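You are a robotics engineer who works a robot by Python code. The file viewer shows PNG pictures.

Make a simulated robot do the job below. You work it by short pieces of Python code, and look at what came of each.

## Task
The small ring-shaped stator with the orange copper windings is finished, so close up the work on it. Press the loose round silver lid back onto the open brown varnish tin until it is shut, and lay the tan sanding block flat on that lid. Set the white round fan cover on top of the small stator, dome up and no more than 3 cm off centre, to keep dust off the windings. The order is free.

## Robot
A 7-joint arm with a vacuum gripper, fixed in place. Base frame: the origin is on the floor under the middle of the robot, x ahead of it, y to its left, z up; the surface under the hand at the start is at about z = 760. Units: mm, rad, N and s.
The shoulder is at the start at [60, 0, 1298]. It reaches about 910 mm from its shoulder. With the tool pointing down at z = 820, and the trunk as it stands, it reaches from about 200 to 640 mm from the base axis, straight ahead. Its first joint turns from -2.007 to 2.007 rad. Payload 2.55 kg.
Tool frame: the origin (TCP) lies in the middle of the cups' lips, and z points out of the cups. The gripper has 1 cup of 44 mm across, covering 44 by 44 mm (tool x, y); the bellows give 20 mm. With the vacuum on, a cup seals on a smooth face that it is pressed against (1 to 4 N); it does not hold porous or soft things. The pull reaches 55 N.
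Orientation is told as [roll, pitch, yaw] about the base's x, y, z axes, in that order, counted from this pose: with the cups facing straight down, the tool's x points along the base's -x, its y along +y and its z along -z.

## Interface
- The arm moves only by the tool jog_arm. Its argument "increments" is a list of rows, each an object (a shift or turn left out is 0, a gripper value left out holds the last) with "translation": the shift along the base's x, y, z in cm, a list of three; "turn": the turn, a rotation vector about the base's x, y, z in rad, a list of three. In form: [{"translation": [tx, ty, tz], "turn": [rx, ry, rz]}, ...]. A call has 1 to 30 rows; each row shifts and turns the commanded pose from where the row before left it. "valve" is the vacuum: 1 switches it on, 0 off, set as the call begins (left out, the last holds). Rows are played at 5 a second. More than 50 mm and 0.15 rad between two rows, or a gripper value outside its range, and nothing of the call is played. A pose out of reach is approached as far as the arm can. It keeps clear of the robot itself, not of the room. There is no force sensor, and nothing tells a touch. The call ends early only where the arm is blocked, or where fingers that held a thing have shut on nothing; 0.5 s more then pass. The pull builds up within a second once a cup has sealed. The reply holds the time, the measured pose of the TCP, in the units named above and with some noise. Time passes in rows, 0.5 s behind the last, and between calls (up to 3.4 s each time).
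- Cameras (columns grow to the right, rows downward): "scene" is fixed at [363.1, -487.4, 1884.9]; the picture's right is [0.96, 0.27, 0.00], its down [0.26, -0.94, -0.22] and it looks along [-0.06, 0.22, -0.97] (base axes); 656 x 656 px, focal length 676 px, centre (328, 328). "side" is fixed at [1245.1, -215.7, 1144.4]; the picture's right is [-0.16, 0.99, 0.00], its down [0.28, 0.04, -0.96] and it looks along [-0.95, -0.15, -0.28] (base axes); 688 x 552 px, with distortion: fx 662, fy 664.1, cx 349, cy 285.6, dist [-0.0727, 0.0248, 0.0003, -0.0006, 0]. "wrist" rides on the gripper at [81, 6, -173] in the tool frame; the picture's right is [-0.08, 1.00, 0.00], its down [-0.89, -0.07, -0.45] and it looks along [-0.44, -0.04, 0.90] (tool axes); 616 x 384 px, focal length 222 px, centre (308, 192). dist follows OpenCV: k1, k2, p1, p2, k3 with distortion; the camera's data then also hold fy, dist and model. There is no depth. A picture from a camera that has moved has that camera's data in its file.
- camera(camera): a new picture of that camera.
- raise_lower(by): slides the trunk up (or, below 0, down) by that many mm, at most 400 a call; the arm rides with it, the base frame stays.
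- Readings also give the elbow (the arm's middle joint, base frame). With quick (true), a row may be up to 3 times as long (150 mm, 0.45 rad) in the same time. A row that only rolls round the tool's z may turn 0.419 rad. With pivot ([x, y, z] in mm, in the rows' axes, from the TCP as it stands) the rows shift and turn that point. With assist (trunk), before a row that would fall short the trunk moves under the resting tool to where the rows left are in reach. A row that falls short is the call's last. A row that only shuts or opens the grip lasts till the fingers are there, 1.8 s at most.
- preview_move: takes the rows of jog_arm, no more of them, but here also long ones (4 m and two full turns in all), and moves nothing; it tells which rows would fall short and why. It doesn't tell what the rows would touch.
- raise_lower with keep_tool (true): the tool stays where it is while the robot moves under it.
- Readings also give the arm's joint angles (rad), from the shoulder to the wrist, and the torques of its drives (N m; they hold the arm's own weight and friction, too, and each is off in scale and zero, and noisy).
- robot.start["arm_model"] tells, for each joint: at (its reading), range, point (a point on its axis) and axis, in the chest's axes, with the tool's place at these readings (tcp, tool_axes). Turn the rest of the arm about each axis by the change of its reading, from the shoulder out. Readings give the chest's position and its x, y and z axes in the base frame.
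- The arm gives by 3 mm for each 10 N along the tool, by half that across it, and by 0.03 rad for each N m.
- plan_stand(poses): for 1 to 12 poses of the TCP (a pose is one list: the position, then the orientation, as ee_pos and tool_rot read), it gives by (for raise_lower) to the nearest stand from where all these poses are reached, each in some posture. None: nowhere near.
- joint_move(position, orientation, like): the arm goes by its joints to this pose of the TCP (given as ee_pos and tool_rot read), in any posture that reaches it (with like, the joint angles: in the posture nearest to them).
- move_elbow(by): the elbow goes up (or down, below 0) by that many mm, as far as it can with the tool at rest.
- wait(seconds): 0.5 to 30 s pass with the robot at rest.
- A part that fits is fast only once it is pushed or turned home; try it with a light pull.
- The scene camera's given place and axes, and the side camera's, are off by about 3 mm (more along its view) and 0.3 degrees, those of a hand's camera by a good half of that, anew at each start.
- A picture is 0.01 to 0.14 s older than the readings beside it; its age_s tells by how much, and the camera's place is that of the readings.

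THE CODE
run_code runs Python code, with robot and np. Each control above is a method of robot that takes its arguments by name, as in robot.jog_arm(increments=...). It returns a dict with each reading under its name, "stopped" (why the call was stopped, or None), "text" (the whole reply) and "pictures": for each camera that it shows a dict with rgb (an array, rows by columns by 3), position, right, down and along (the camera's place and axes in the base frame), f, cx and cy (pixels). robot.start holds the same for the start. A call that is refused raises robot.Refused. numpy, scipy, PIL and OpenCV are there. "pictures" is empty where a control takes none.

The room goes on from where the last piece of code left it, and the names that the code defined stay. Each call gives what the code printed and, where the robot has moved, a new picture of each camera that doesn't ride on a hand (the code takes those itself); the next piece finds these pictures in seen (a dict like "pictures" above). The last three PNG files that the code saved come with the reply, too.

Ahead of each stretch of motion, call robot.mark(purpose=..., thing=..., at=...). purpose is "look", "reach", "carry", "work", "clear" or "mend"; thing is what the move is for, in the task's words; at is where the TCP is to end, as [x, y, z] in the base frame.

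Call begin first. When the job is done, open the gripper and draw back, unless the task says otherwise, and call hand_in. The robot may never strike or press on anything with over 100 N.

Request:
begin()

```text
The code runs in /workdir/runs/start0.
clock: 0.0
ee_pos: [309.0, -250.2, 1043.5]
tool_rot: [0.0, 0.0, -0.001]
joint angles: [0.791, 0.271, 0.272, 2.033, 0.0, 0.564, -0.789]
joint torques: [0.17, -10.28, -8.22, -3.18, -0.03, 0.11, 0.03]
elbow: [167.9, -108.8, 1565.5]
trunk travel left (down, up): [-850.0, 140.0]
chest position: [0.2, -1.1, 1298.6]
chest axes: [[1.0, -0.0004, -0.0002], [0.0004, 1.0, -0.0001], [0.0002, 0.0001, 1.0]]
at 0 s; pictures: scene, side
```

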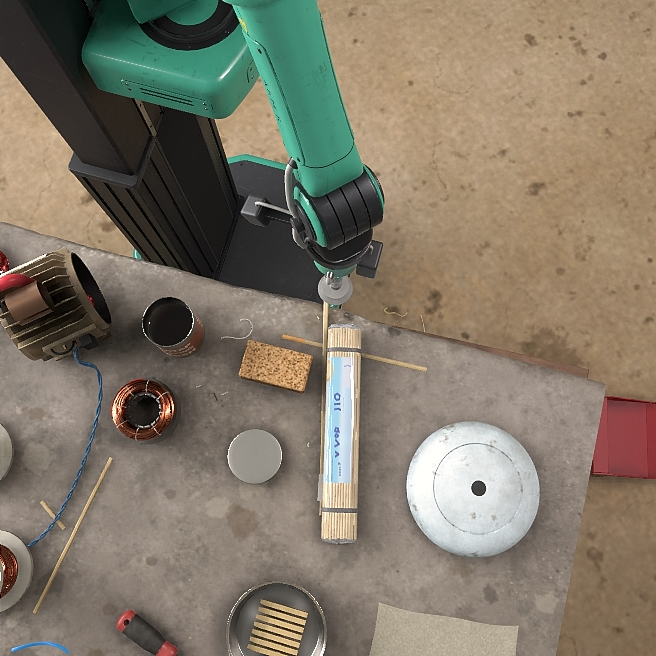

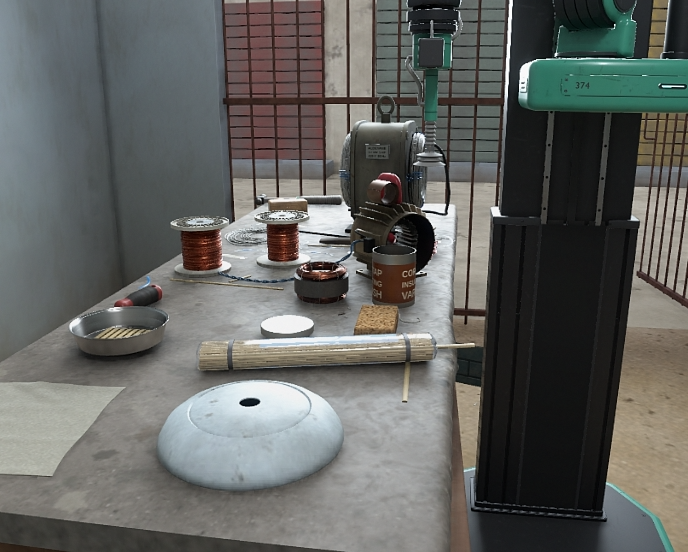

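```python
from PIL import Image
import cv2
S=robot.start
for k,v in S.items():
    if k!='pictures': print(k,v)
for k,v in S['pictures'].items():
    print(k,{a:b for a,b in v.items() if a!='rgb'})
def crop(p,box,s,name):
    im=Image.fromarray(p['rgb']).crop(box); im=im.resize((im.width*s,im.height*s),Image.BICUBIC); im.save(name)
crop(S['pictures']['scene'],(90,270,340,520),4,'a.png')
crop(S['pictures']['side'],(240,220,440,370),5,'b.png')
r=robot.camera(camera='wrist'); w0=r['pictures']['wrist']
print({a:b for a,b in w0.items() if a!='rgb'})
crop(w0,(0,0,616,384),2,'c.png')
```

```text
stopped None
text clock: 0.0
ee_pos: [309.0, -250.2, 1043.5]
tool_rot: [0.0, 0.0, -0.001]
joint angles: [0.791, 0.271, 0.272, 2.033, 0.0, 0.564, -0.789]
joint torques: [0.17, -10.28, -8.22, -3.18, -0.03, 0.11, 0.03]
elbow: [167.9, -108.8, 1565.5]
trunk travel left (down, up): [-850.0, 140.0]
chest position: [0.2, -1.1, 1298.6]
chest axes: [[1.0, -0.0004, -0.0002], [0.0004, 1.0, -0.0001], [0.0002, 0.0001, 1.0]]
clock 0.0
ee_pos [309.0, -250.2, 1043.5]
tool_rot [0.0, 0.0, -0.001]
joint angles [0.791, 0.271, 0.272, 2.033, 0.0, 0.564, -0.789]
joint torques [0.17, -10.28, -8.22, -3.18, -0.03, 0.11, 0.03]
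elbow [167.9, -108.8, 1565.5]
trunk travel left (down, up) [-850.0, 140.0]
chest position [0.2, -1.1, 1298.6]
chest axes [[1.0, -0.0004, -0.0002], [0.0004, 1.0, -0.0001], [0.0002, 0.0001, 1.0]]
arm_model {'at': [0.79029, 0.27018, 0.27297, 2.03401, -0.00035, 0.56444, -0.78959], 'range': [[-1.95477, 1.95477], [-0.31416, 2.70526], [-0.45379, 1.65806], [0.03491, 2.56563], [-2.86234, 2.86234], [-2.00713, 0.95993], [-3.00197, 3.00197]], 'point': [[59.7, -0.1, -99.8], [59.7, -0.1, 0.2], [89.1, -29.9, 151.4], [167.7, -109.3, 267.2], [227.0, -169.2, 200.9], [308.0, -250.9, 19.2], [308.0, -250.9, -50.8]], 'axis': [[0.0002, 0.0001, -1.0], [0.7106, 0.7036, 0.0002], [0.7106, 0.7036, 0.0002], [0.7106, 0.7036, 0.0002], [0.3766, -0.3801, -0.8448], [0.7104, 0.7038, 0.0001], [0.0001, -0.0001, -1.0]], 'slides': [False, False, False, False, False, False, False], 'tcp': [308.0, -251.0, -253.8], 'tool_axes': [[-1.0, 0.0005, -0.0001], [0.0005, 1.0, -0.0001], [0.0001, -0.0001, -1.0]]}
scene {'position': array([ 363.1, -487.4, 1884.9]), 'right': array([0.9633, 0.2683, 0.    ]), 'down': array([ 0.2615, -0.9388, -0.2241]), 'along': array([-0.0601,  0.2158, -0.9746]), 'f': 676.3, 'cx': 328.0, 'cy': 328.0, 'age_s': 0.046}
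wrist {'position': array([ 227.9, -243.6, 1216.1]), 'right': array([ 8.210e-02,  9.966e-01, -1.000e-04]), 'down': array([ 0.8918, -0.0734,  0.4464]), 'along': array([ 0.445 , -0.0367, -0.8948]), 'f': 222.2, 'cx': 308.0, 'cy': 192.0, 'age_s': 0.027}
side {'position': array([1245.1, -215.7, 1144.4]), 'right': array([-0.1569,  0.9876,  0.    ]), 'down': array([ 0.2801,  0.0445, -0.9589]), 'along': array([-0.9471, -0.1505, -0.2836]), 'f': 662.0, 'cx': 349.0, 'cy': 285.6, 'fy': 664.1, 'dist': array([-0.0727,  0.0248,  0.0003, -0.0006,  0.    ]), 'model': 'radial', 'age_s': 0.037}
{'position': array([ 227.9, -243.6, 1216.1]), 'right': array([ 8.210e-02,  9.966e-01, -1.000e-04]), 'down': array([ 0.8918, -0.0734,  0.4464]), 'along': array([ 0.445 , -0.0367, -0.8948]), 'f': 222.2, 'cx': 308.0, 'cy': 192.0, 'age_s': 0.027}
at 0 s; pictures: a.png, b.png, c.png
```

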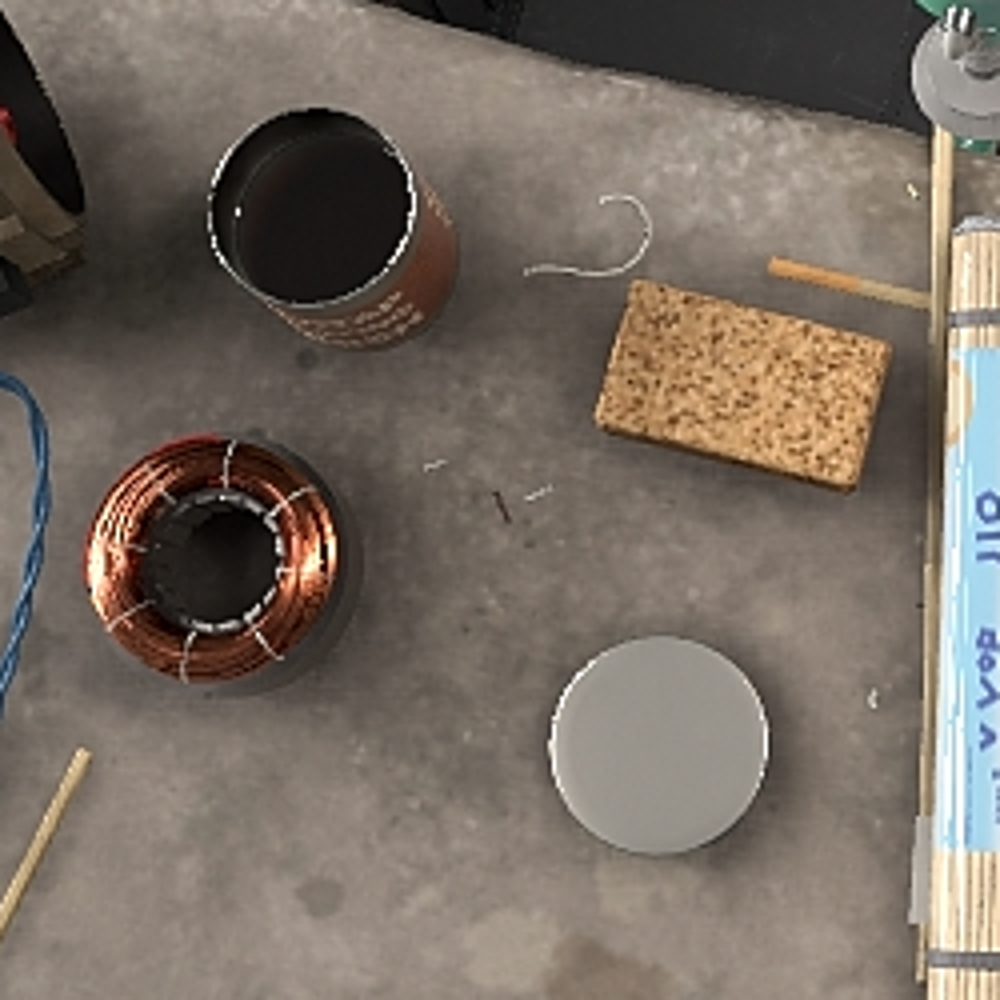

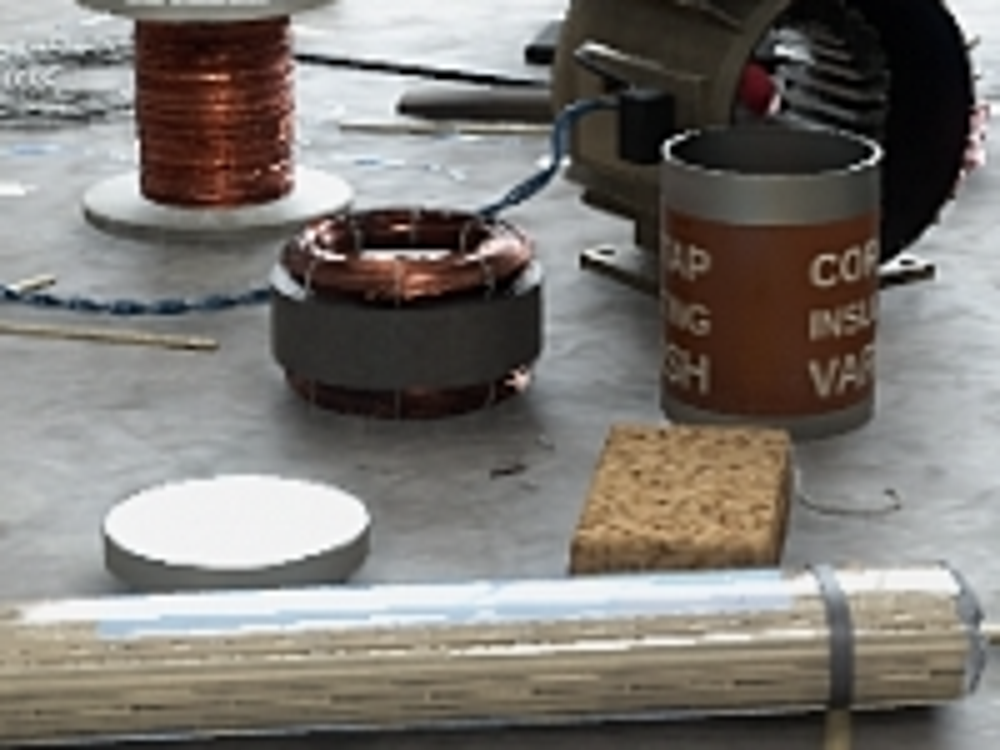

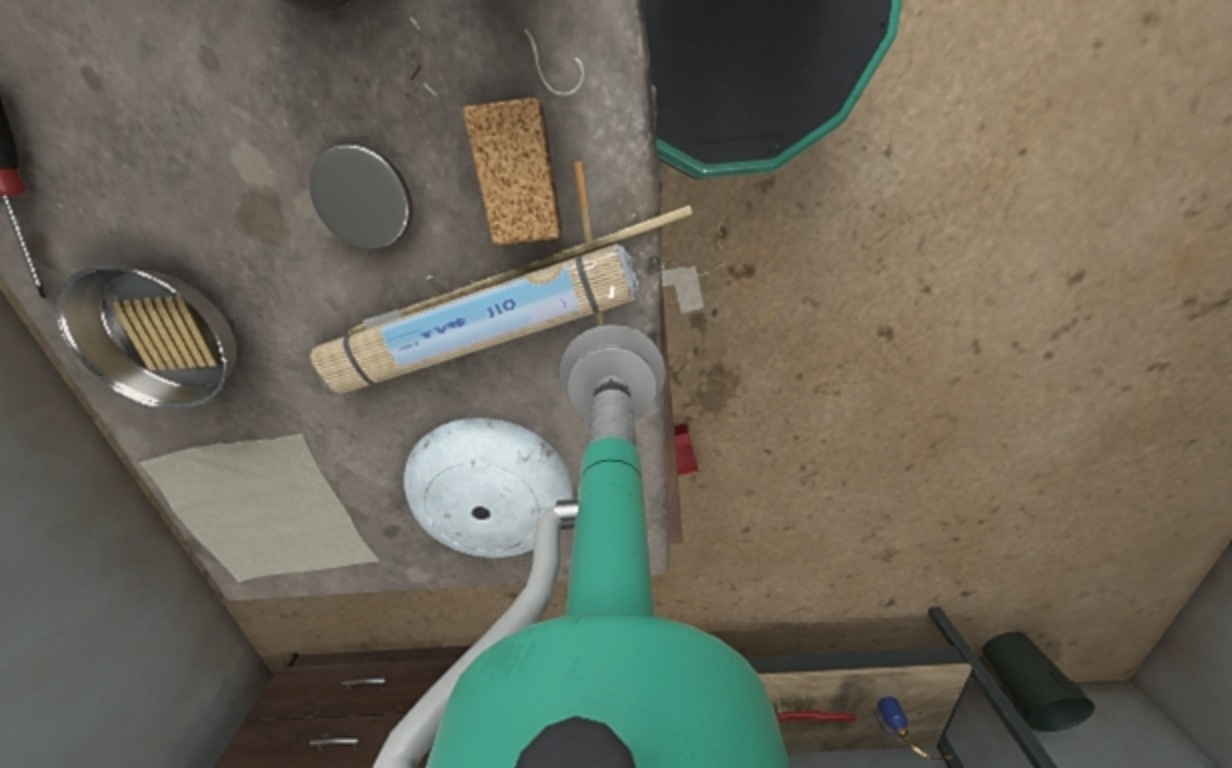

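```python
from scipy.optimize import least_squares
from scipy.spatial.transform import Rotation as Rot
from scipy.ndimage import map_coordinates, gaussian_filter
from PIL import ImageDraw
def Rm(c):
    M=np.array([c['right'],c['down'],c['along']]); U,_,V=np.linalg.svd(M); return U@V
def Kd(c):
    return np.array([[c['f'],0,c['cx']],[0,c.get('fy',c['f']),c['cy']],[0,0,1.]]), np.array(c.get('dist',np.zeros(5)),float)
def proj(c,P):
    P=np.atleast_2d(np.array(P,float)); Q=(P-c['position'])@Rm(c).T
    K,d=Kd(c); uv,_=cv2.projectPoints(Q,np.zeros(3),np.zeros(3),K,d); return uv[:,0]
def ray(c,uv):
    K,d=Kd(c); n=cv2.undistortPoints(np.array(uv,float).reshape(-1,1,2),K,d)[:,0]
    v=np.c_[n,np.ones(len(n))]@Rm(c); return v/np.linalg.norm(v,axis=1)[:,None]
def onz(c,uv,z):
    v=ray(c,uv); t=(z-c['position'][2])/v[:,2]; return c['position']+v*t[:,None]
def tri(*obs):
    A=np.zeros((3,3));b=np.zeros(3);L=[]
    for c,uv in obs:
        v=ray(c,uv)[0];M=np.eye(3)-np.outer(v,v);A+=M;b+=M@c['position'];L.append((M,c['position']))
    p=np.linalg.solve(A,b);return p.round(1),[round(float(np.linalg.norm(M@(p-o))),1) for M,o in L]
def avg(name,n=6):
    ps=[robot.camera(camera=name)['pictures'][name] for i in range(n)]
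    c=dict(ps[0]); c['rgb']=np.mean([p['rgb'].astype(float) for p in ps],0).round().astype(np.uint8)
    for k in ['position','right','down','along']: c[k]=np.mean([p[k] for p in ps],0)
    return c
sc0=avg('scene');sd0=avg('side');w0=avg('wrist')
# continuous coordinates: pixel i covers [i,i+1]
print('lid',tri((sc0,(90+660/4,270+744/4)),(sd0,(240+237/5,220+522/5)),(w0,(361/2,196/2))))
print('tin',tri((sc0,(90+313/4,270+206/4)),(sd0,(240+772/5,220+150/5))))
print('stator',tri((sc0,(90+211/4,270+560/4)),(sd0,(240+407/5,220+243/5))))
print('cover',tri((sc0,(479,488.5)),(sd0,(249.5,402)),(w0,(481/2,513/2))))
for a,b,c in [((633,280),(611,426),(465,106)),]:
    pass
print('blk',tri((sc0,(90+633/4,270+279/4)),(sd0,(240+790/5,220+431/5)),(w0,(540/2,97/2))))
print('blk',tri((sc0,(90+595/4,270+422/4)),(sd0,(240+611/5,220+425/5)),(w0,(464/2,106/2))))
print('blk',tri((sc0,(90+855/4,270+488/4)),(sd0,(240+571/5,220+540/5)),(w0,(492/2,243/2))))
print('blk',tri((sc0,(90+892/4,270+345/4)),(sd0,(240+780/5,220+545/5)),(w0,(560/2,238/2))))
crop(sc0,(390,405,560,575),6,'a.png')
crop(sd0,(145,365,355,505),6,'b.png')
crop(w0,(140,30,310,140),7,'c.png')
print(robot.camera(camera='side')['clock'])
```

```text
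lid (array([ 237.1, -479. ,  771.4]), [1.8, 0.8, 1.6])
tin (array([  57.9, -318.5,  861.3]), [1.1, 1.1])
stator (array([  52.1, -457.7,  818.4]), [0.7, 0.7])
cover (array([ 590.7, -434. ,  806.9]), [2.1, 0.9, 2.4])
blk (array([ 175.1, -300.7,  791.7]), [1.3, 0.6, 0.8])
blk (array([ 176.9, -362.3,  791.6]), [1.3, 0.6, 1.2])
blk (array([ 285.7, -360.5,  789.8]), [2.2, 1.1, 3.0])
blk (array([ 285.1, -297.5,  791.1]), [0.5, 2.7, 2.6])
Traceback (most recent call last):
  File "code2", line 43, in <module>
    print(robot.camera(camera='side')['clock'])
          ~~~~~~~~~~~~~~~~~~~~~~~~~~~^^^^^^^^^
KeyError: 'clock'
at 0 s; pictures: a.png, b.png, c.png
```

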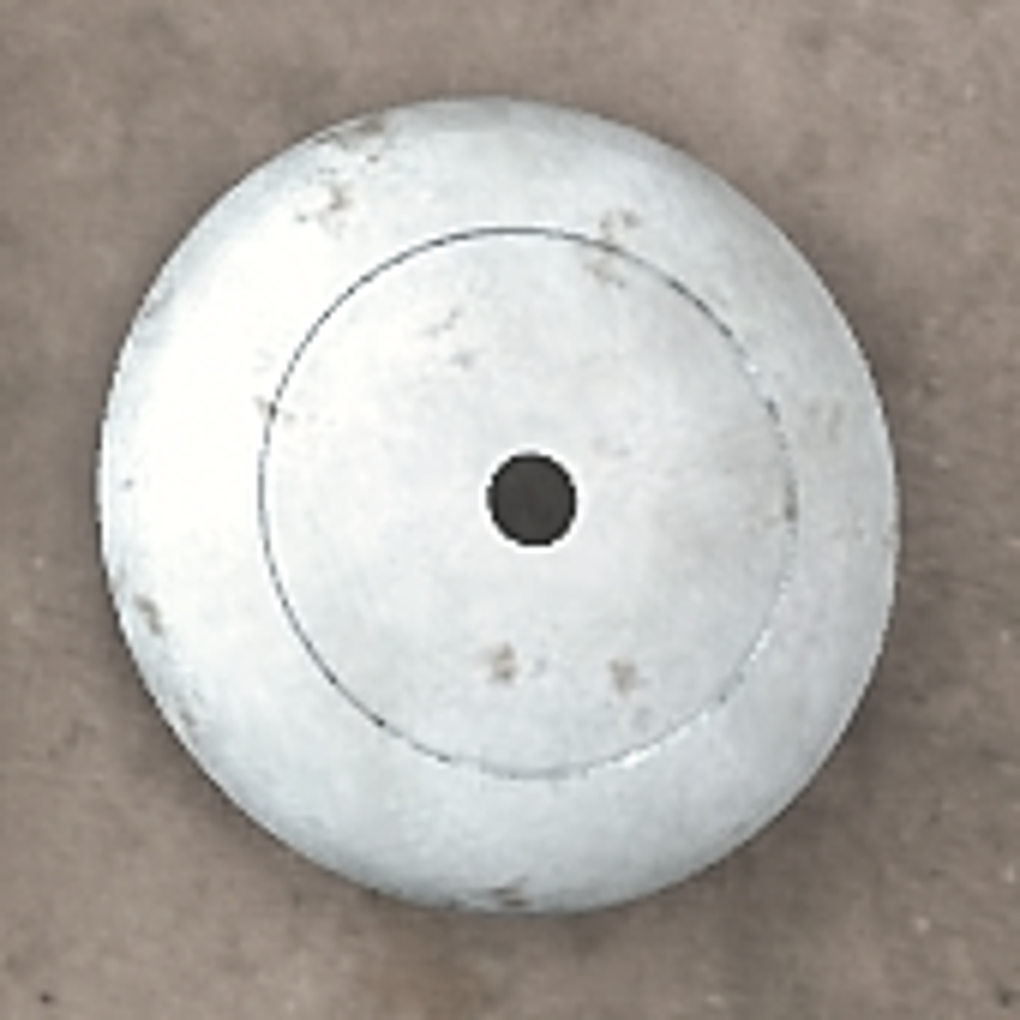

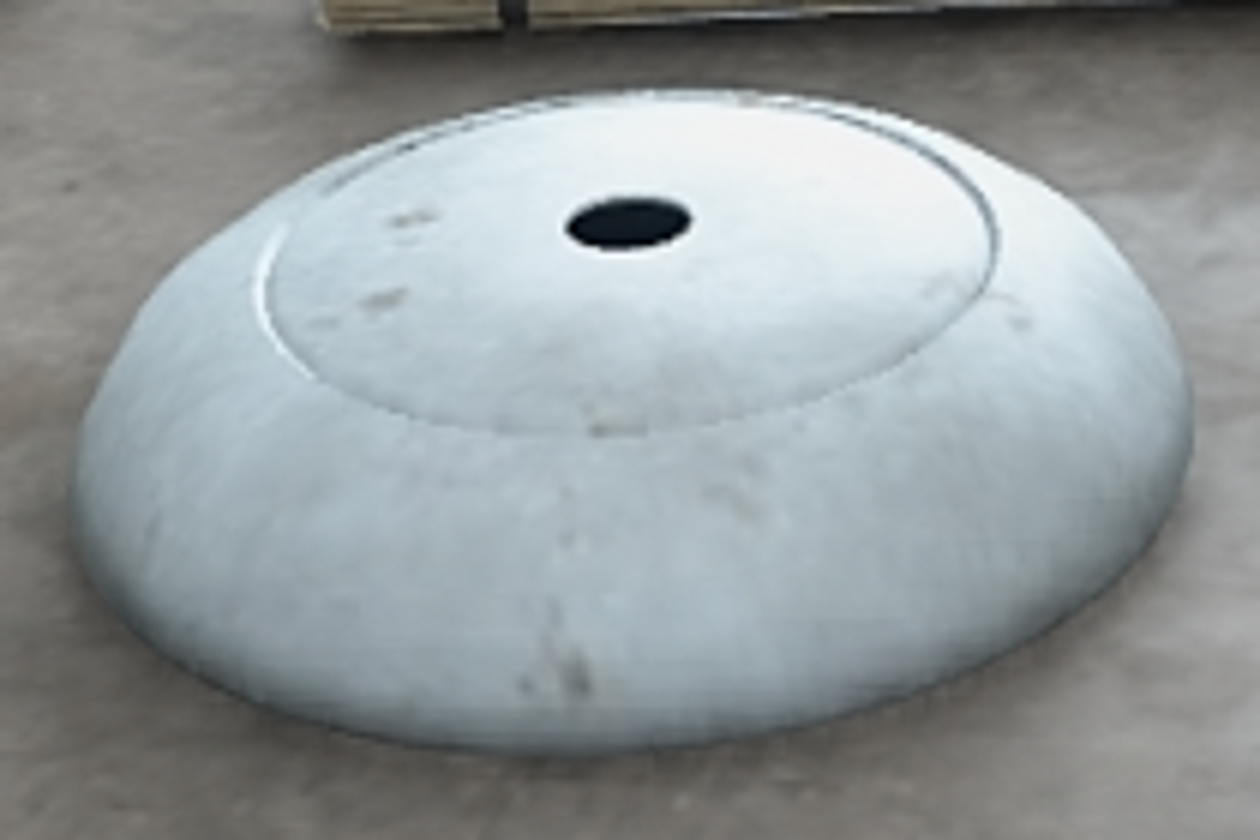

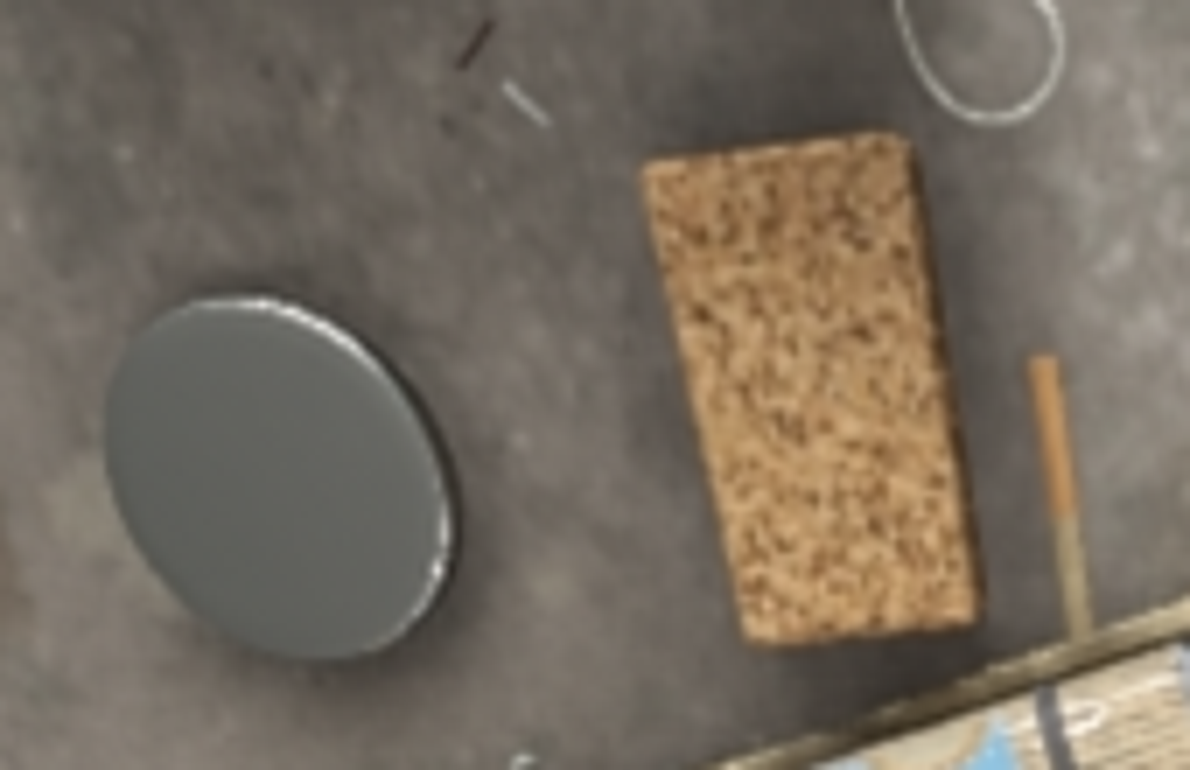

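```python
def circ(x,y,z,r,n=120,a0=0,a1=2*np.pi):
    t=np.linspace(a0,a1,n,endpoint=False); return np.c_[x+r*np.cos(t),y+r*np.sin(t),np.full(n,z)]
def over(c,box,s,curves,name,gamma=1):
    rgb=(255*(c['rgb']/255.)**gamma).astype(np.uint8)
    im=Image.fromarray(rgb).crop(box); im=im.resize((im.width*s,im.height*s),Image.BICUBIC); d=ImageDraw.Draw(im)
    cols=['red','lime','cyan','yellow','magenta','orange','blue']
    for i,P in enumerate(curves):
        P=np.array(P); uv=proj(c,P) if P.shape[-1]==3 else P
        for u,v in (uv-box[:2])*s: d.ellipse((u-1.2,v-1.2,u+1.2,v+1.2),fill=cols[i%7])
    if name: im.save(name)
    return im
def fitc(P):
    A=np.c_[2*P[:,:2],np.ones(len(P))];s=np.linalg.lstsq(A,(P[:,:2]**2).sum(1),rcond=None)[0]
    r=np.sqrt(s[2]+s[0]**2+s[1]**2);return np.array([s[0],s[1],r,np.std(np.linalg.norm(P[:,:2]-s[:2],axis=1))]).round(2)
def fit3(obs,x0):
    def res(p):
        o=[]
        for c,uv in obs:
            C=proj(c,circ(*p,n=720)); uv=np.array(uv,float)
            D=np.linalg.norm(uv[:,None]-C[None],axis=2);i=D.argmin(1)
            t=C[(i+1)%720]-C[i-1];t/=np.linalg.norm(t,axis=1)[:,None]
            e=uv-C[i];o.append(e[:,0]*t[:,1]-e[:,1]*t[:,0])
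        return np.concatenate(o)
    s=least_squares(res,x0,diff_step=1e-5,loss='soft_l1',f_scale=.5);return s.x.round(2),s.fun.std().round(2)
A=lambda pts,o,s:np.array(pts,float)/s+o
rim_sc=A([(98,490),(490,95),(899,520),(510,912),(215,210),(790,222),(780,800),(215,785)],(390,405),6)
gr_sc=A([(260,490),(520,230),(796,505),(540,777),(335,312),(720,318),(720,705),(340,690)],(390,405),6)
ho_sc=A([(486,499),(531,452),(577,500),(532,547)],(390,405),6)
rim_sd=A([(72,500),(130,620),(300,720),(560,760),(850,722),(1080,610),(1193,440)],(145,365),6)
gr_sd=A([(263,290),(310,375),(420,420),(560,436),(750,415),(900,365),(997,240),(940,160),(800,108),(410,147),(330,190)],(145,365),6)
ho_sd=A([(566,228),(630,197),(692,218),(625,250)],(145,365),6)
print('rim',fit3([(sc0,rim_sc),(sd0,rim_sd)],[590,-434,762,106]))
print('groove',fit3([(sc0,gr_sc),(sd0,gr_sd)],[590,-434,800,70]))
print('hole',fit3([(sc0,ho_sc),(sd0,ho_sd)],[590,-434,806,12]))
crop(sc0,(0,230,230,480),5,'a.png')
over(sc0,(130,285,215,370),12,[circ(57.9,-318.5,861.3,39)],'b.png')
over(sd0,(355,235,435,315),12,[circ(57.9,-318.5,861.3,39),circ(57.9,-318.5,760,39)],'c.png')
```

```text
rim (array([ 591.03, -431.75,  761.01,  107.25]), np.float64(1.09))
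groove (array([ 591.21, -432.53,  799.63,   69.17]), np.float64(0.47))
hole (array([ 590.72, -432.99,  805.69,   11.75]), np.float64(0.56))
at 0 s; pictures: a.png, b.png, c.png
```

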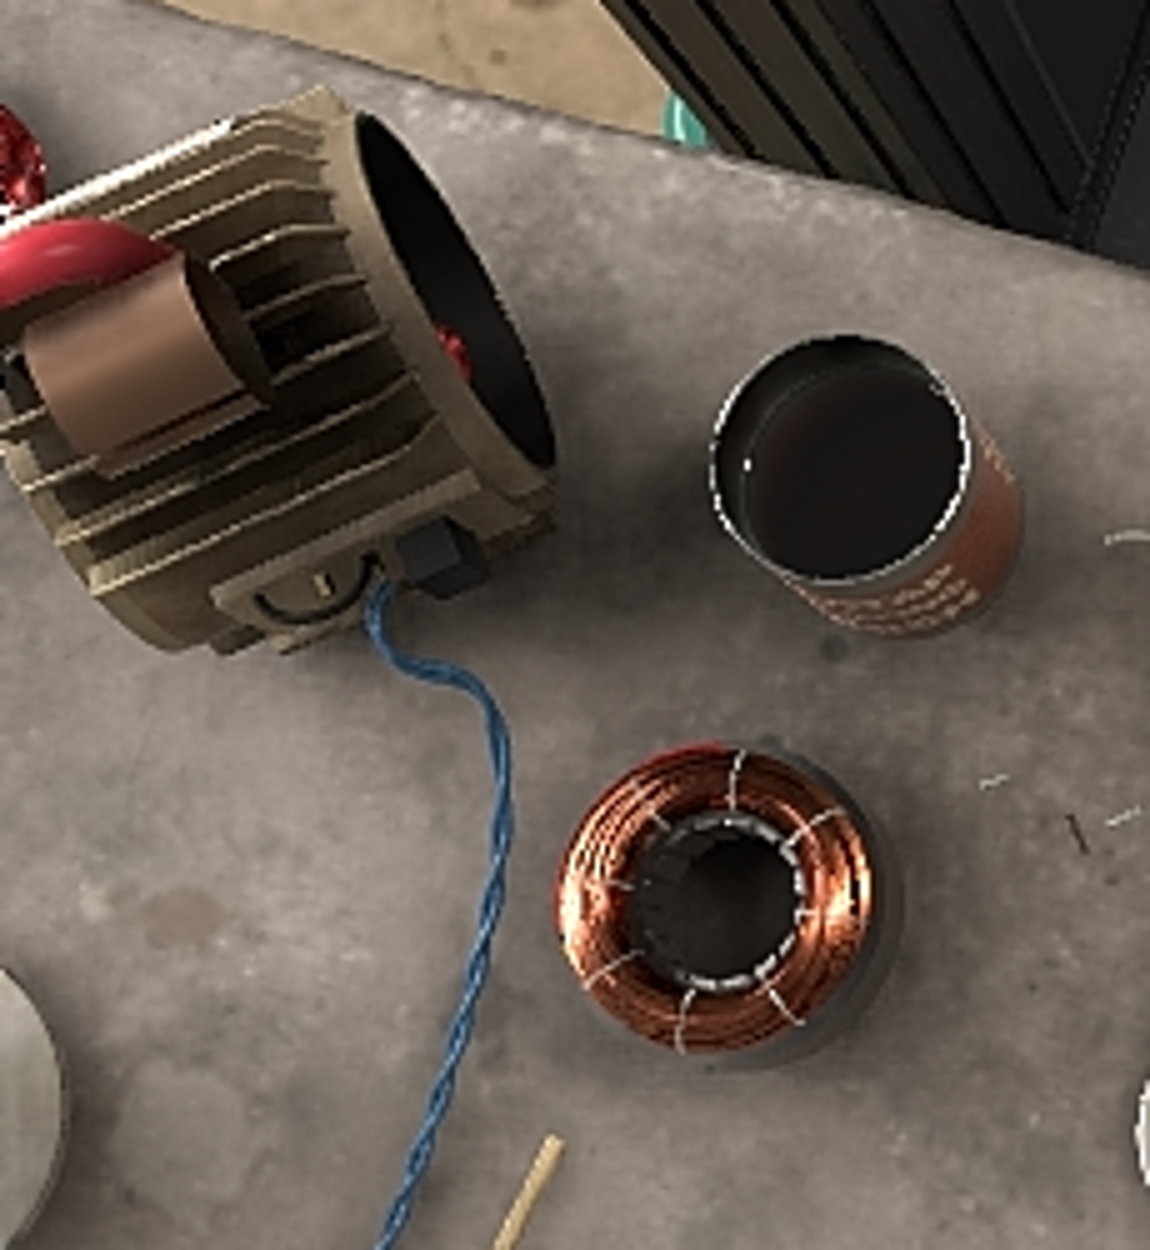

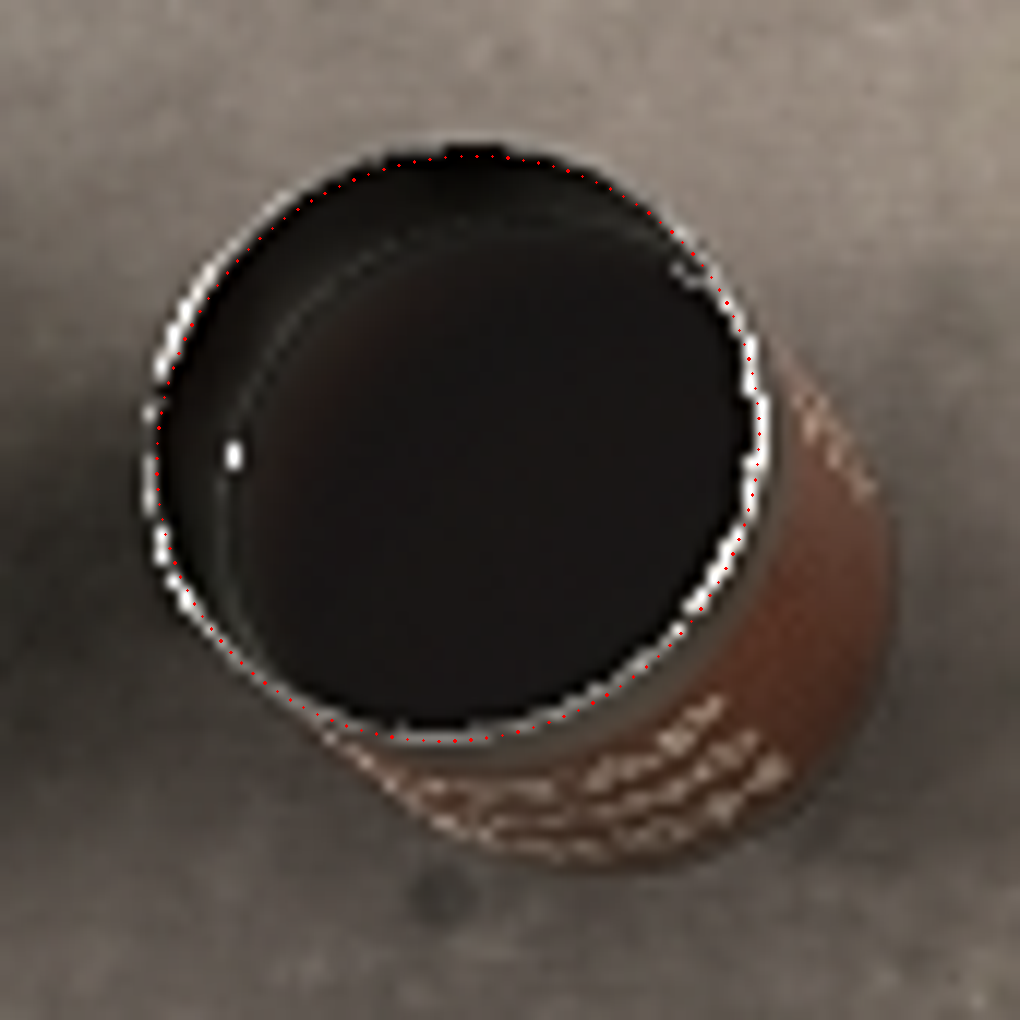

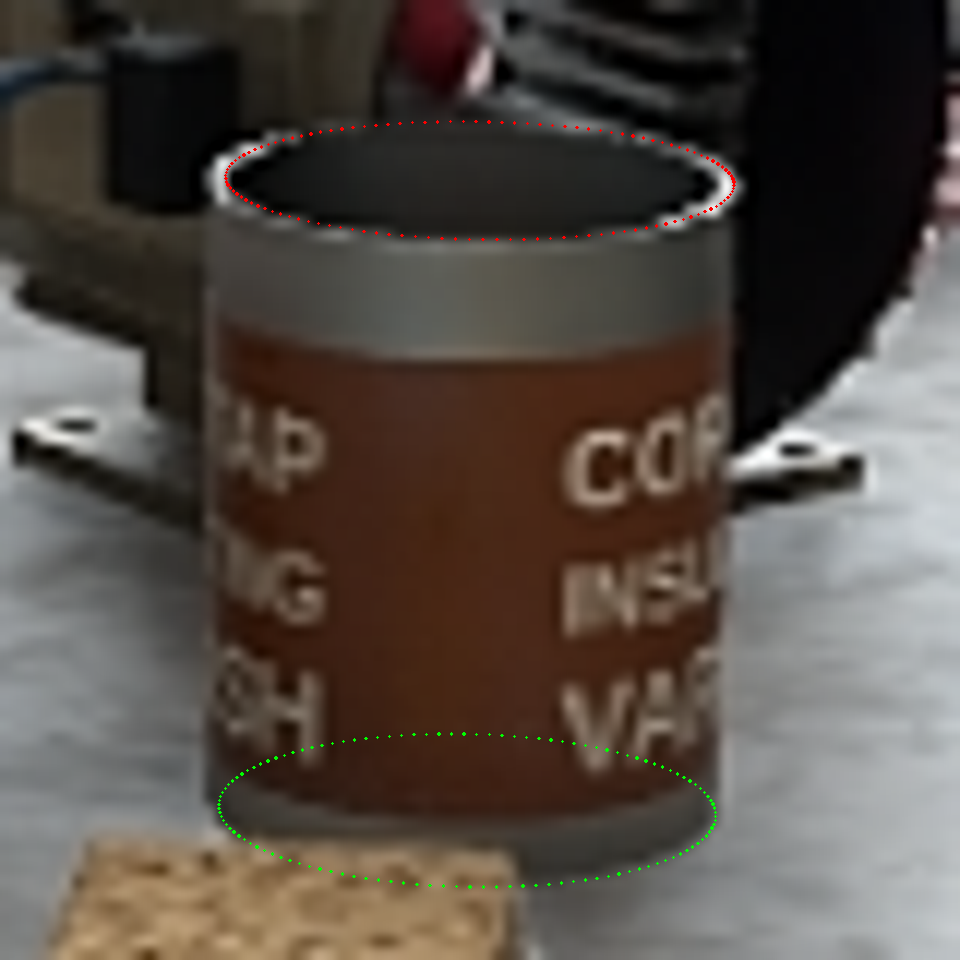

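```python
tcp=np.array(S['ee_pos'])
i1=over(sc0,(305,255,365,325),10,[circ(*tcp,22,60)],None)
i2=over(sd0,(400,115,460,185),10,[circ(*tcp,22,60)],None)
i3=over(w0,(270,150,340,220),10,[circ(*tcp,22,60)],None)
def hcat(ims,name):
    W=sum(i.width for i in ims);H=max(i.height for i in ims);o=Image.new('RGB',(W,H));x=0
    for i in ims:o.paste(i,(x,0));x+=i.width
    o.save(name)
hcat([i1,i2,i3],'a.png')
L=[circ(237.1,-479,771.4,44,60)]
hcat([over(sc0,(220,420,290,490),9,L,None),over(sd0,(252,295,322,365),9,L,None),over(w0,(145,63,215,133),9,L,None)],'b.png')
poses=[[237,-479,765,0,0,0],[58,-318,830,0,0,0],[58,-318,940,0,0,0],[231,-330,785,0,0,0],[560,-410,795,0,0,0],[52,-436,810,0,0,-0.9],[52,-436,960,0,0,-0.9]]
print(robot.plan_stand(poses=poses))
print(robot.plan_stand(poses=poses[:4]))
print(robot.preview_move(increments=[{'translation':[-7.2,-22.9,-20]},{'translation':[0,0,-8]},{'translation':[0,0,13]},{'translation':[-18,16,0]},{'translation':[0,0,-6]},{'translation':[0,0,10]},{'translation':[50,-9,0]},{'translation':[0,0,-14]}])['text'])
```

```text
{'stopped': None, 'text': 'by: None', 'by': None, 'pictures': {}}
{'stopped': None, 'text': 'by: -200.0', 'by': -200.0, 'pictures': {}}
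would fall short: row 7, 8 (row 7: joint 6 at its end (1 is at the shoulder); short by 61.0 mm and 0.0 rad; no clear posture reaches the last pose from here; it does with the tool turned by [-0.367, -0.367, 0.0] rad about the base axes; with assist the robot looks for a place from which the rows are in reach)
at 0 s; pictures: scene, side, a.png, b.png
```

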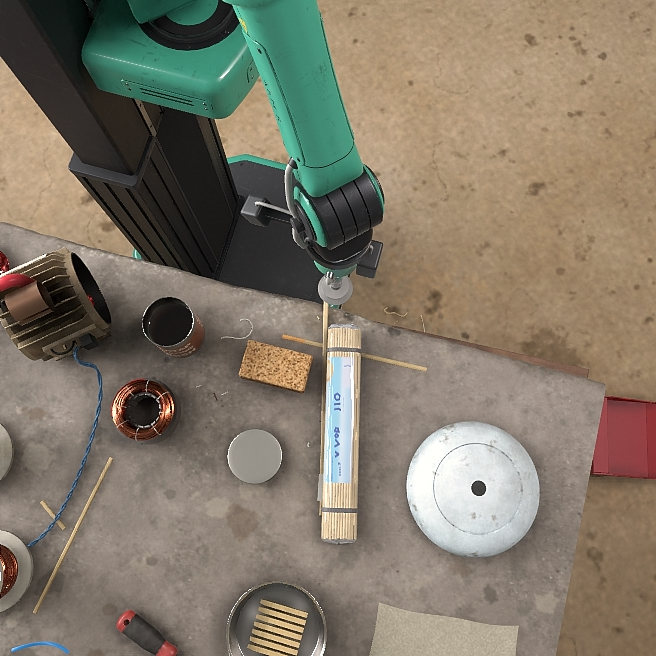

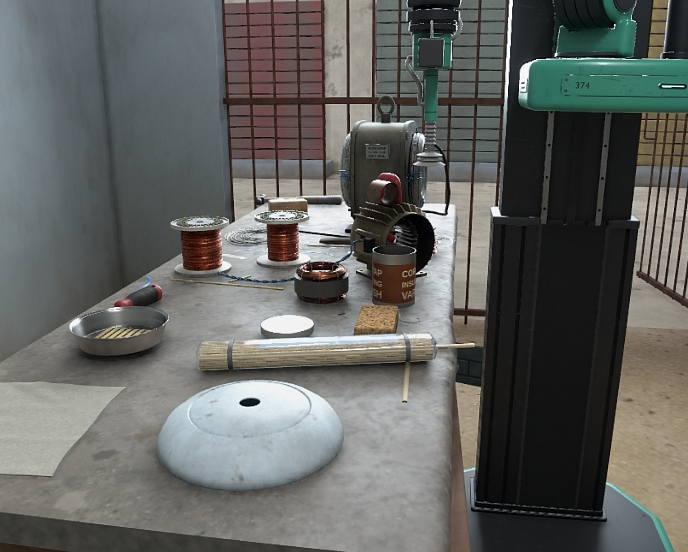

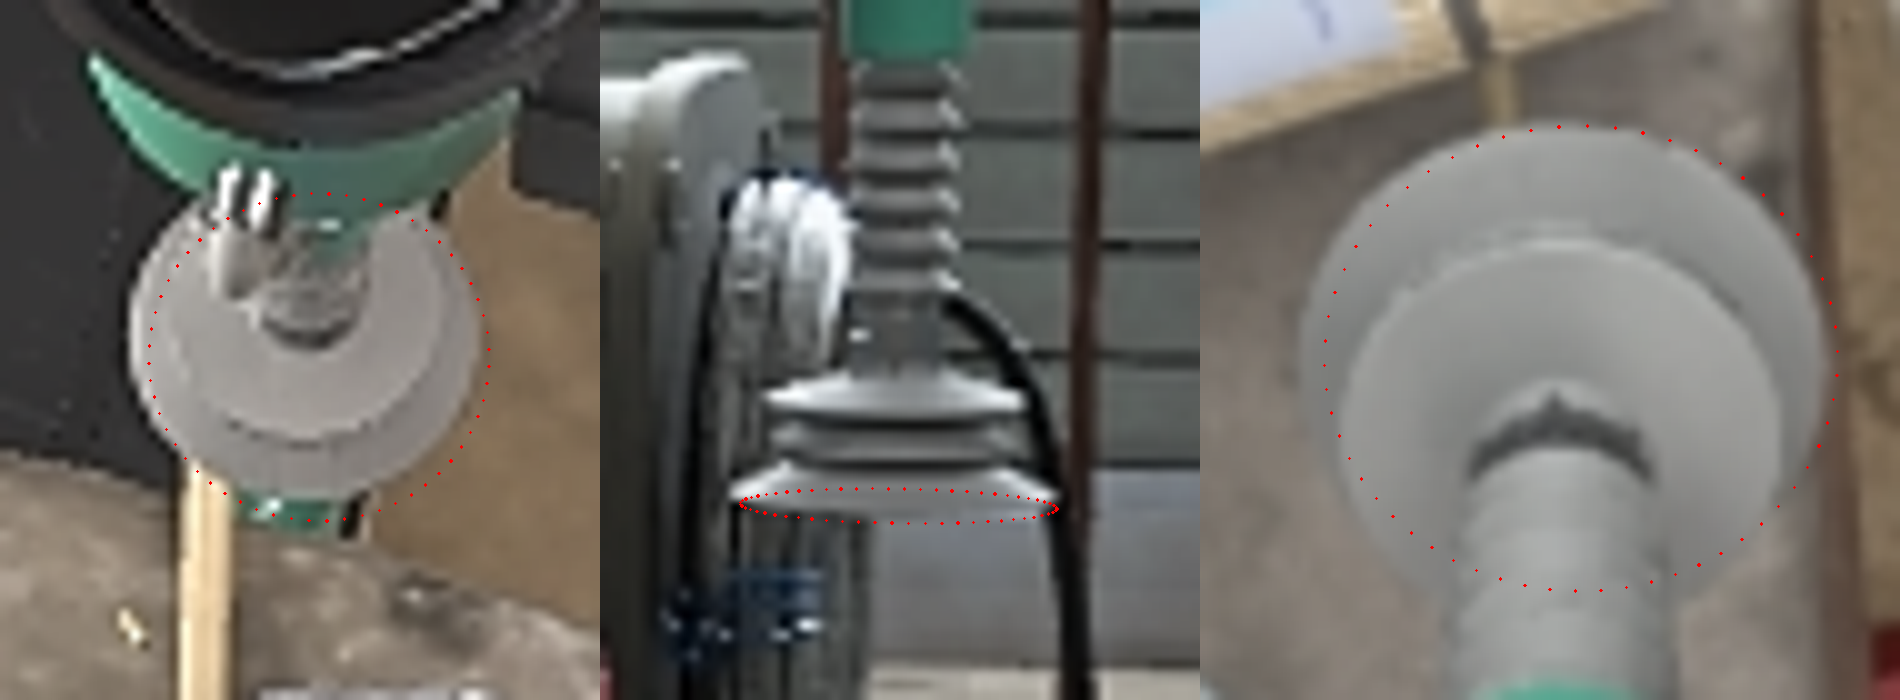

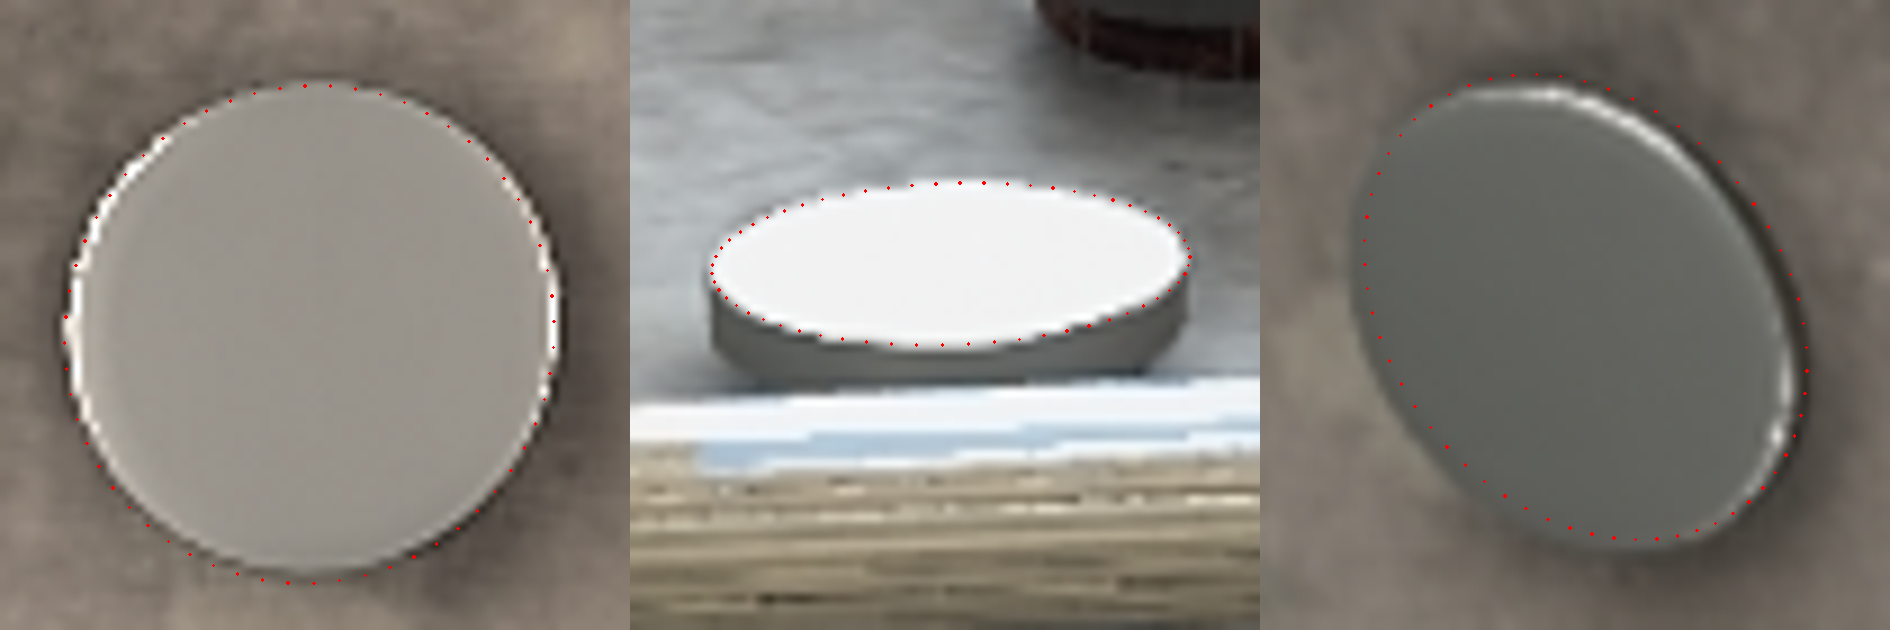

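```python
AM=S['arm_model'];q0=np.array(AM['at']);RG=np.array(AM['range']);PT=np.array(AM['point']);AX=np.array(AM['axis']);AX/=np.linalg.norm(AX,axis=1)[:,None]
R0=np.diag([-1.,1,-1])
def fk(q,ch=np.array(S['chest position']),full=False):
    R=np.eye(3);t=np.zeros(3);ps=[];ax=[]
    for i in range(7):
        ps.append(R@PT[i]+t+ch);ax.append(R@AX[i])
        Ri=Rot.from_rotvec(AX[i]*(q[i]-q0[i])).as_matrix()
        t=R@(PT[i]-Ri@PT[i])+t;R=R@Ri
    p=R@np.array(AM['tcp'])+t+ch;T=R@np.array(AM['tool_axes']).T
    return (p,T,np.array(ps),np.array(ax)) if full else (p,T)
print(np.linalg.norm(np.diff(PT,axis=0),axis=1))
from scipy.optimize import minimize
def reach(tilt,z=None,dz=0,m=0.03):
    def mk(x): return np.array([0,x[0],x[1],x[2],0,x[3],0])
    cons=[{'type':'eq','fun':lambda x:fk(mk(x))[1][0,2]-np.sin(tilt)}]
    if z is not None: cons.append({'type':'eq','fun':lambda x:(fk(mk(x))[0][2]+dz-z)/100})
    s=minimize(lambda x:-fk(mk(x))[0][0]/100,[1.4,.2,.6,.8],bounds=[(RG[i,0]+m,RG[i,1]-m) for i in (1,2,3,5)],constraints=cons,method='SLSQP')
    p=fk(mk(s.x))[0];return round(p[0]-60),round(p[2]+dz),s.x.round(2).tolist()
for t in [0,.1,.15,.2,.25,.3]:
    print(t,reach(t),[reach(t,800,dz)[0] for dz in (0,-100,-200)],[reach(t,860,dz)[0] for dz in (0,-100,-200)])
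cc=np.array([591,-433.]);u=cc-np.array([60,-1]);D=np.linalg.norm(u);u/=D;print(D,u)
def rpy(R): return Rot.from_matrix(R).as_euler('xyz')
for r_ in (38,44):
  for t in (.1,.15,.2,.25):
    R=Rot.from_rotvec(np.array([u[1],-u[0],0])*t).as_matrix()
    p=[*(cc-u*r_),798]
    print(r_,t,(R@R0)[:,2].round(2),robot.plan_stand(poses=[[*map(float,p),*map(float,rpy(R))]])['by'])
```

```text
[100.         156.88798552 160.90978839 107.23893882 215.05994513
  70.        ]
0 (592, 865, [1.57, -0.22, 0.87, 0.93]) [586, 591, 563] [592, 578, 526]
0.1 (634, 895, [1.57, -0.22, 0.76, 0.93]) [620, 634, 616] [632, 628, 588]
0.15 (654, 911, [1.57, -0.22, 0.72, 0.93]) [634, 654, 641] [650, 650, 617]
0.2 (673, 929, [1.57, -0.22, 0.67, 0.93]) [647, 672, 665] [666, 672, 645]
0.25 (691, 947, [1.57, -0.22, 0.62, 0.93]) [659, 688, 687] [679, 691, 670]
0.3 (708, 966, [1.57, -0.22, 0.57, 0.93]) [670, 701, 706] [691, 708, 694]
684.5326873130311 [ 0.77571168 -0.63108747]
38 0.1 [ 0.08 -0.06 -1.  ] None
38 0.15 [ 0.12 -0.09 -0.99] None
38 0.2 [ 0.15 -0.13 -0.98] -200.0
38 0.25 [ 0.19 -0.16 -0.97] -200.0
44 0.1 [ 0.08 -0.06 -1.  ] None
44 0.15 [ 0.12 -0.09 -0.99] -200.0
44 0.2 [ 0.15 -0.13 -0.98] -200.0
44 0.25 [ 0.19 -0.16 -0.97] -200.0
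at 0 s; pictures: scene, side
```

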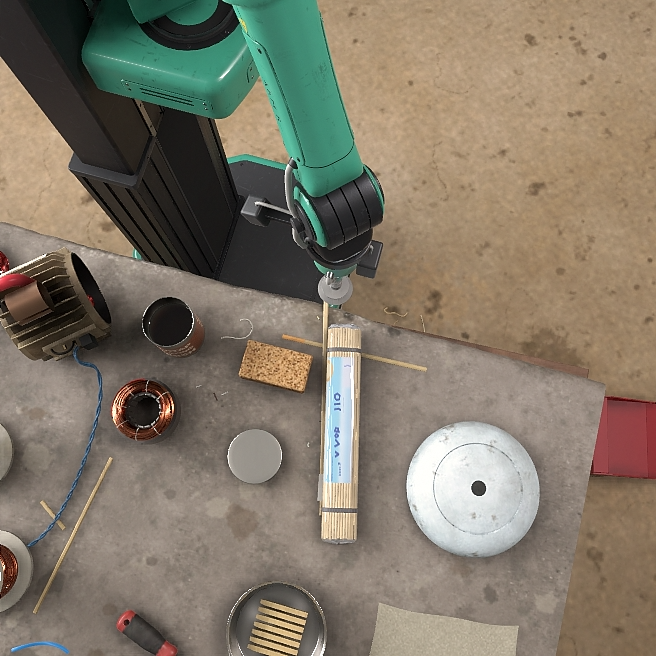

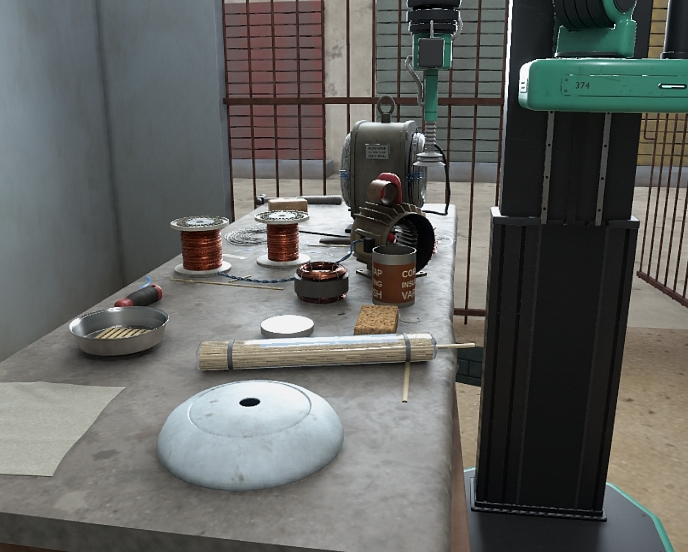

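```python
def path_rows(p0,pts,rv=np.zeros(3),step=35,nmin=3,blend=40):
    W=[np.array(p0,float)]+[np.array(p,float) for p in pts]
    C=[W[0]]
    for i in range(1,len(W)-1):
        a,b,c=W[i-1],W[i],W[i+1];la,lc=np.linalg.norm(a-b),np.linalg.norm(c-b)
        s=b+(a-b)/la*min(blend,la/2);e=b+(c-b)/lc*min(blend,lc/2)
        C+=[(1-t)**2*s+2*t*(1-t)*b+t*t*e for t in np.linspace(0,1,12)]
    C=np.array(C+[W[-1]]);L=np.r_[0,np.cumsum(np.linalg.norm(np.diff(C,axis=0),axis=1))]
    n=int(max(nmin,np.ceil(L[-1]/step*1.3),np.ceil(np.linalg.norm(rv)/.1*1.3)));n=min(n,30)
    t=(np.arange(n)+.5)/n;v=np.minimum(1,np.minimum(t,1-t)/.22);s=np.r_[0,np.cumsum(v)]/v.sum()
    P=np.array([np.interp(s*L[-1],L,C[:,k]) for k in range(3)]).T
    return [{'translation':(d/10).tolist(),'turn':(np.array(rv)*ds).tolist()} for d,ds in zip(np.diff(P,axis=0),np.diff(s))]
LOG=[]
def go(pts,rv=np.zeros(3),valve=None,**k):
    global cmd,last
    rows=path_rows(cmd,pts,rv,**k);kw={} if valve is None else {'valve':valve}
    last=robot.jog_arm(increments=rows,**kw);cmd=np.array(pts[-1],float);LOG.append((cmd.copy(),last))
    print('cmd',cmd,'rows',len(rows));print(last['text']);return last
robot.mark(purpose='reach',thing='round silver lid',at=[240,-480.5,770])
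r=robot.raise_lower(by=-80);print(r['text'])
cmd=np.array(S['ee_pos'])-[0,0,80]
r=go([[240,-480.5,860],[240,-480.5,805]],blend=60)
w1=avg('wrist');sc1=avg('scene');sd1=avg('side');r1=r
crop(w1,(0,0,616,384),2,'a.png')
```

```text
clock: 1.5
ee_pos: [307.5, -251.0, 965.2]
tool_rot: [-0.001, 0.0, -0.001]
joint angles: [0.791, 0.267, 0.276, 2.033, -0.002, 0.564, -0.789]
joint torques: [0.11, -9.73, -7.93, -3.65, -0.03, -0.03, 0.02]
elbow: [170.0, -108.3, 1483.3]
trunk travel left (down, up): [-770.0, 220.0]
chest position: [-0.0, -0.7, 1217.7]
chest axes: [[1.0, 0.0, -0.0002], [0.0, 1.0, -0.0002], [0.0002, 0.0002, 1.0]]
cmd [ 240.  -480.5  805. ] rows 12
clock: 5.0
ee_pos: [240.4, -481.7, 805.1]
tool_rot: [0.002, 0.0, 0.001]
joint angles: [1.211, 1.045, 0.213, 1.246, 0.0, 0.639, -1.21]
joint torques: [-0.3, -17.64, -10.01, -3.43, -0.05, -0.02, 0.08]
elbow: [166.9, -276.5, 1311.8]
joints allow a turn about the tool's z of: [4.189, -1.745]
trunk travel left (down, up): [-770.0, 220.0]
chest position: [0.1, -0.3, 1219.2]
chest axes: [[1.0, 0.0, -0.0001], [0.0, 1.0, 0.0011], [0.0001, -0.0011, 1.0]]
at 5 s; pictures: scene, side, a.png
```

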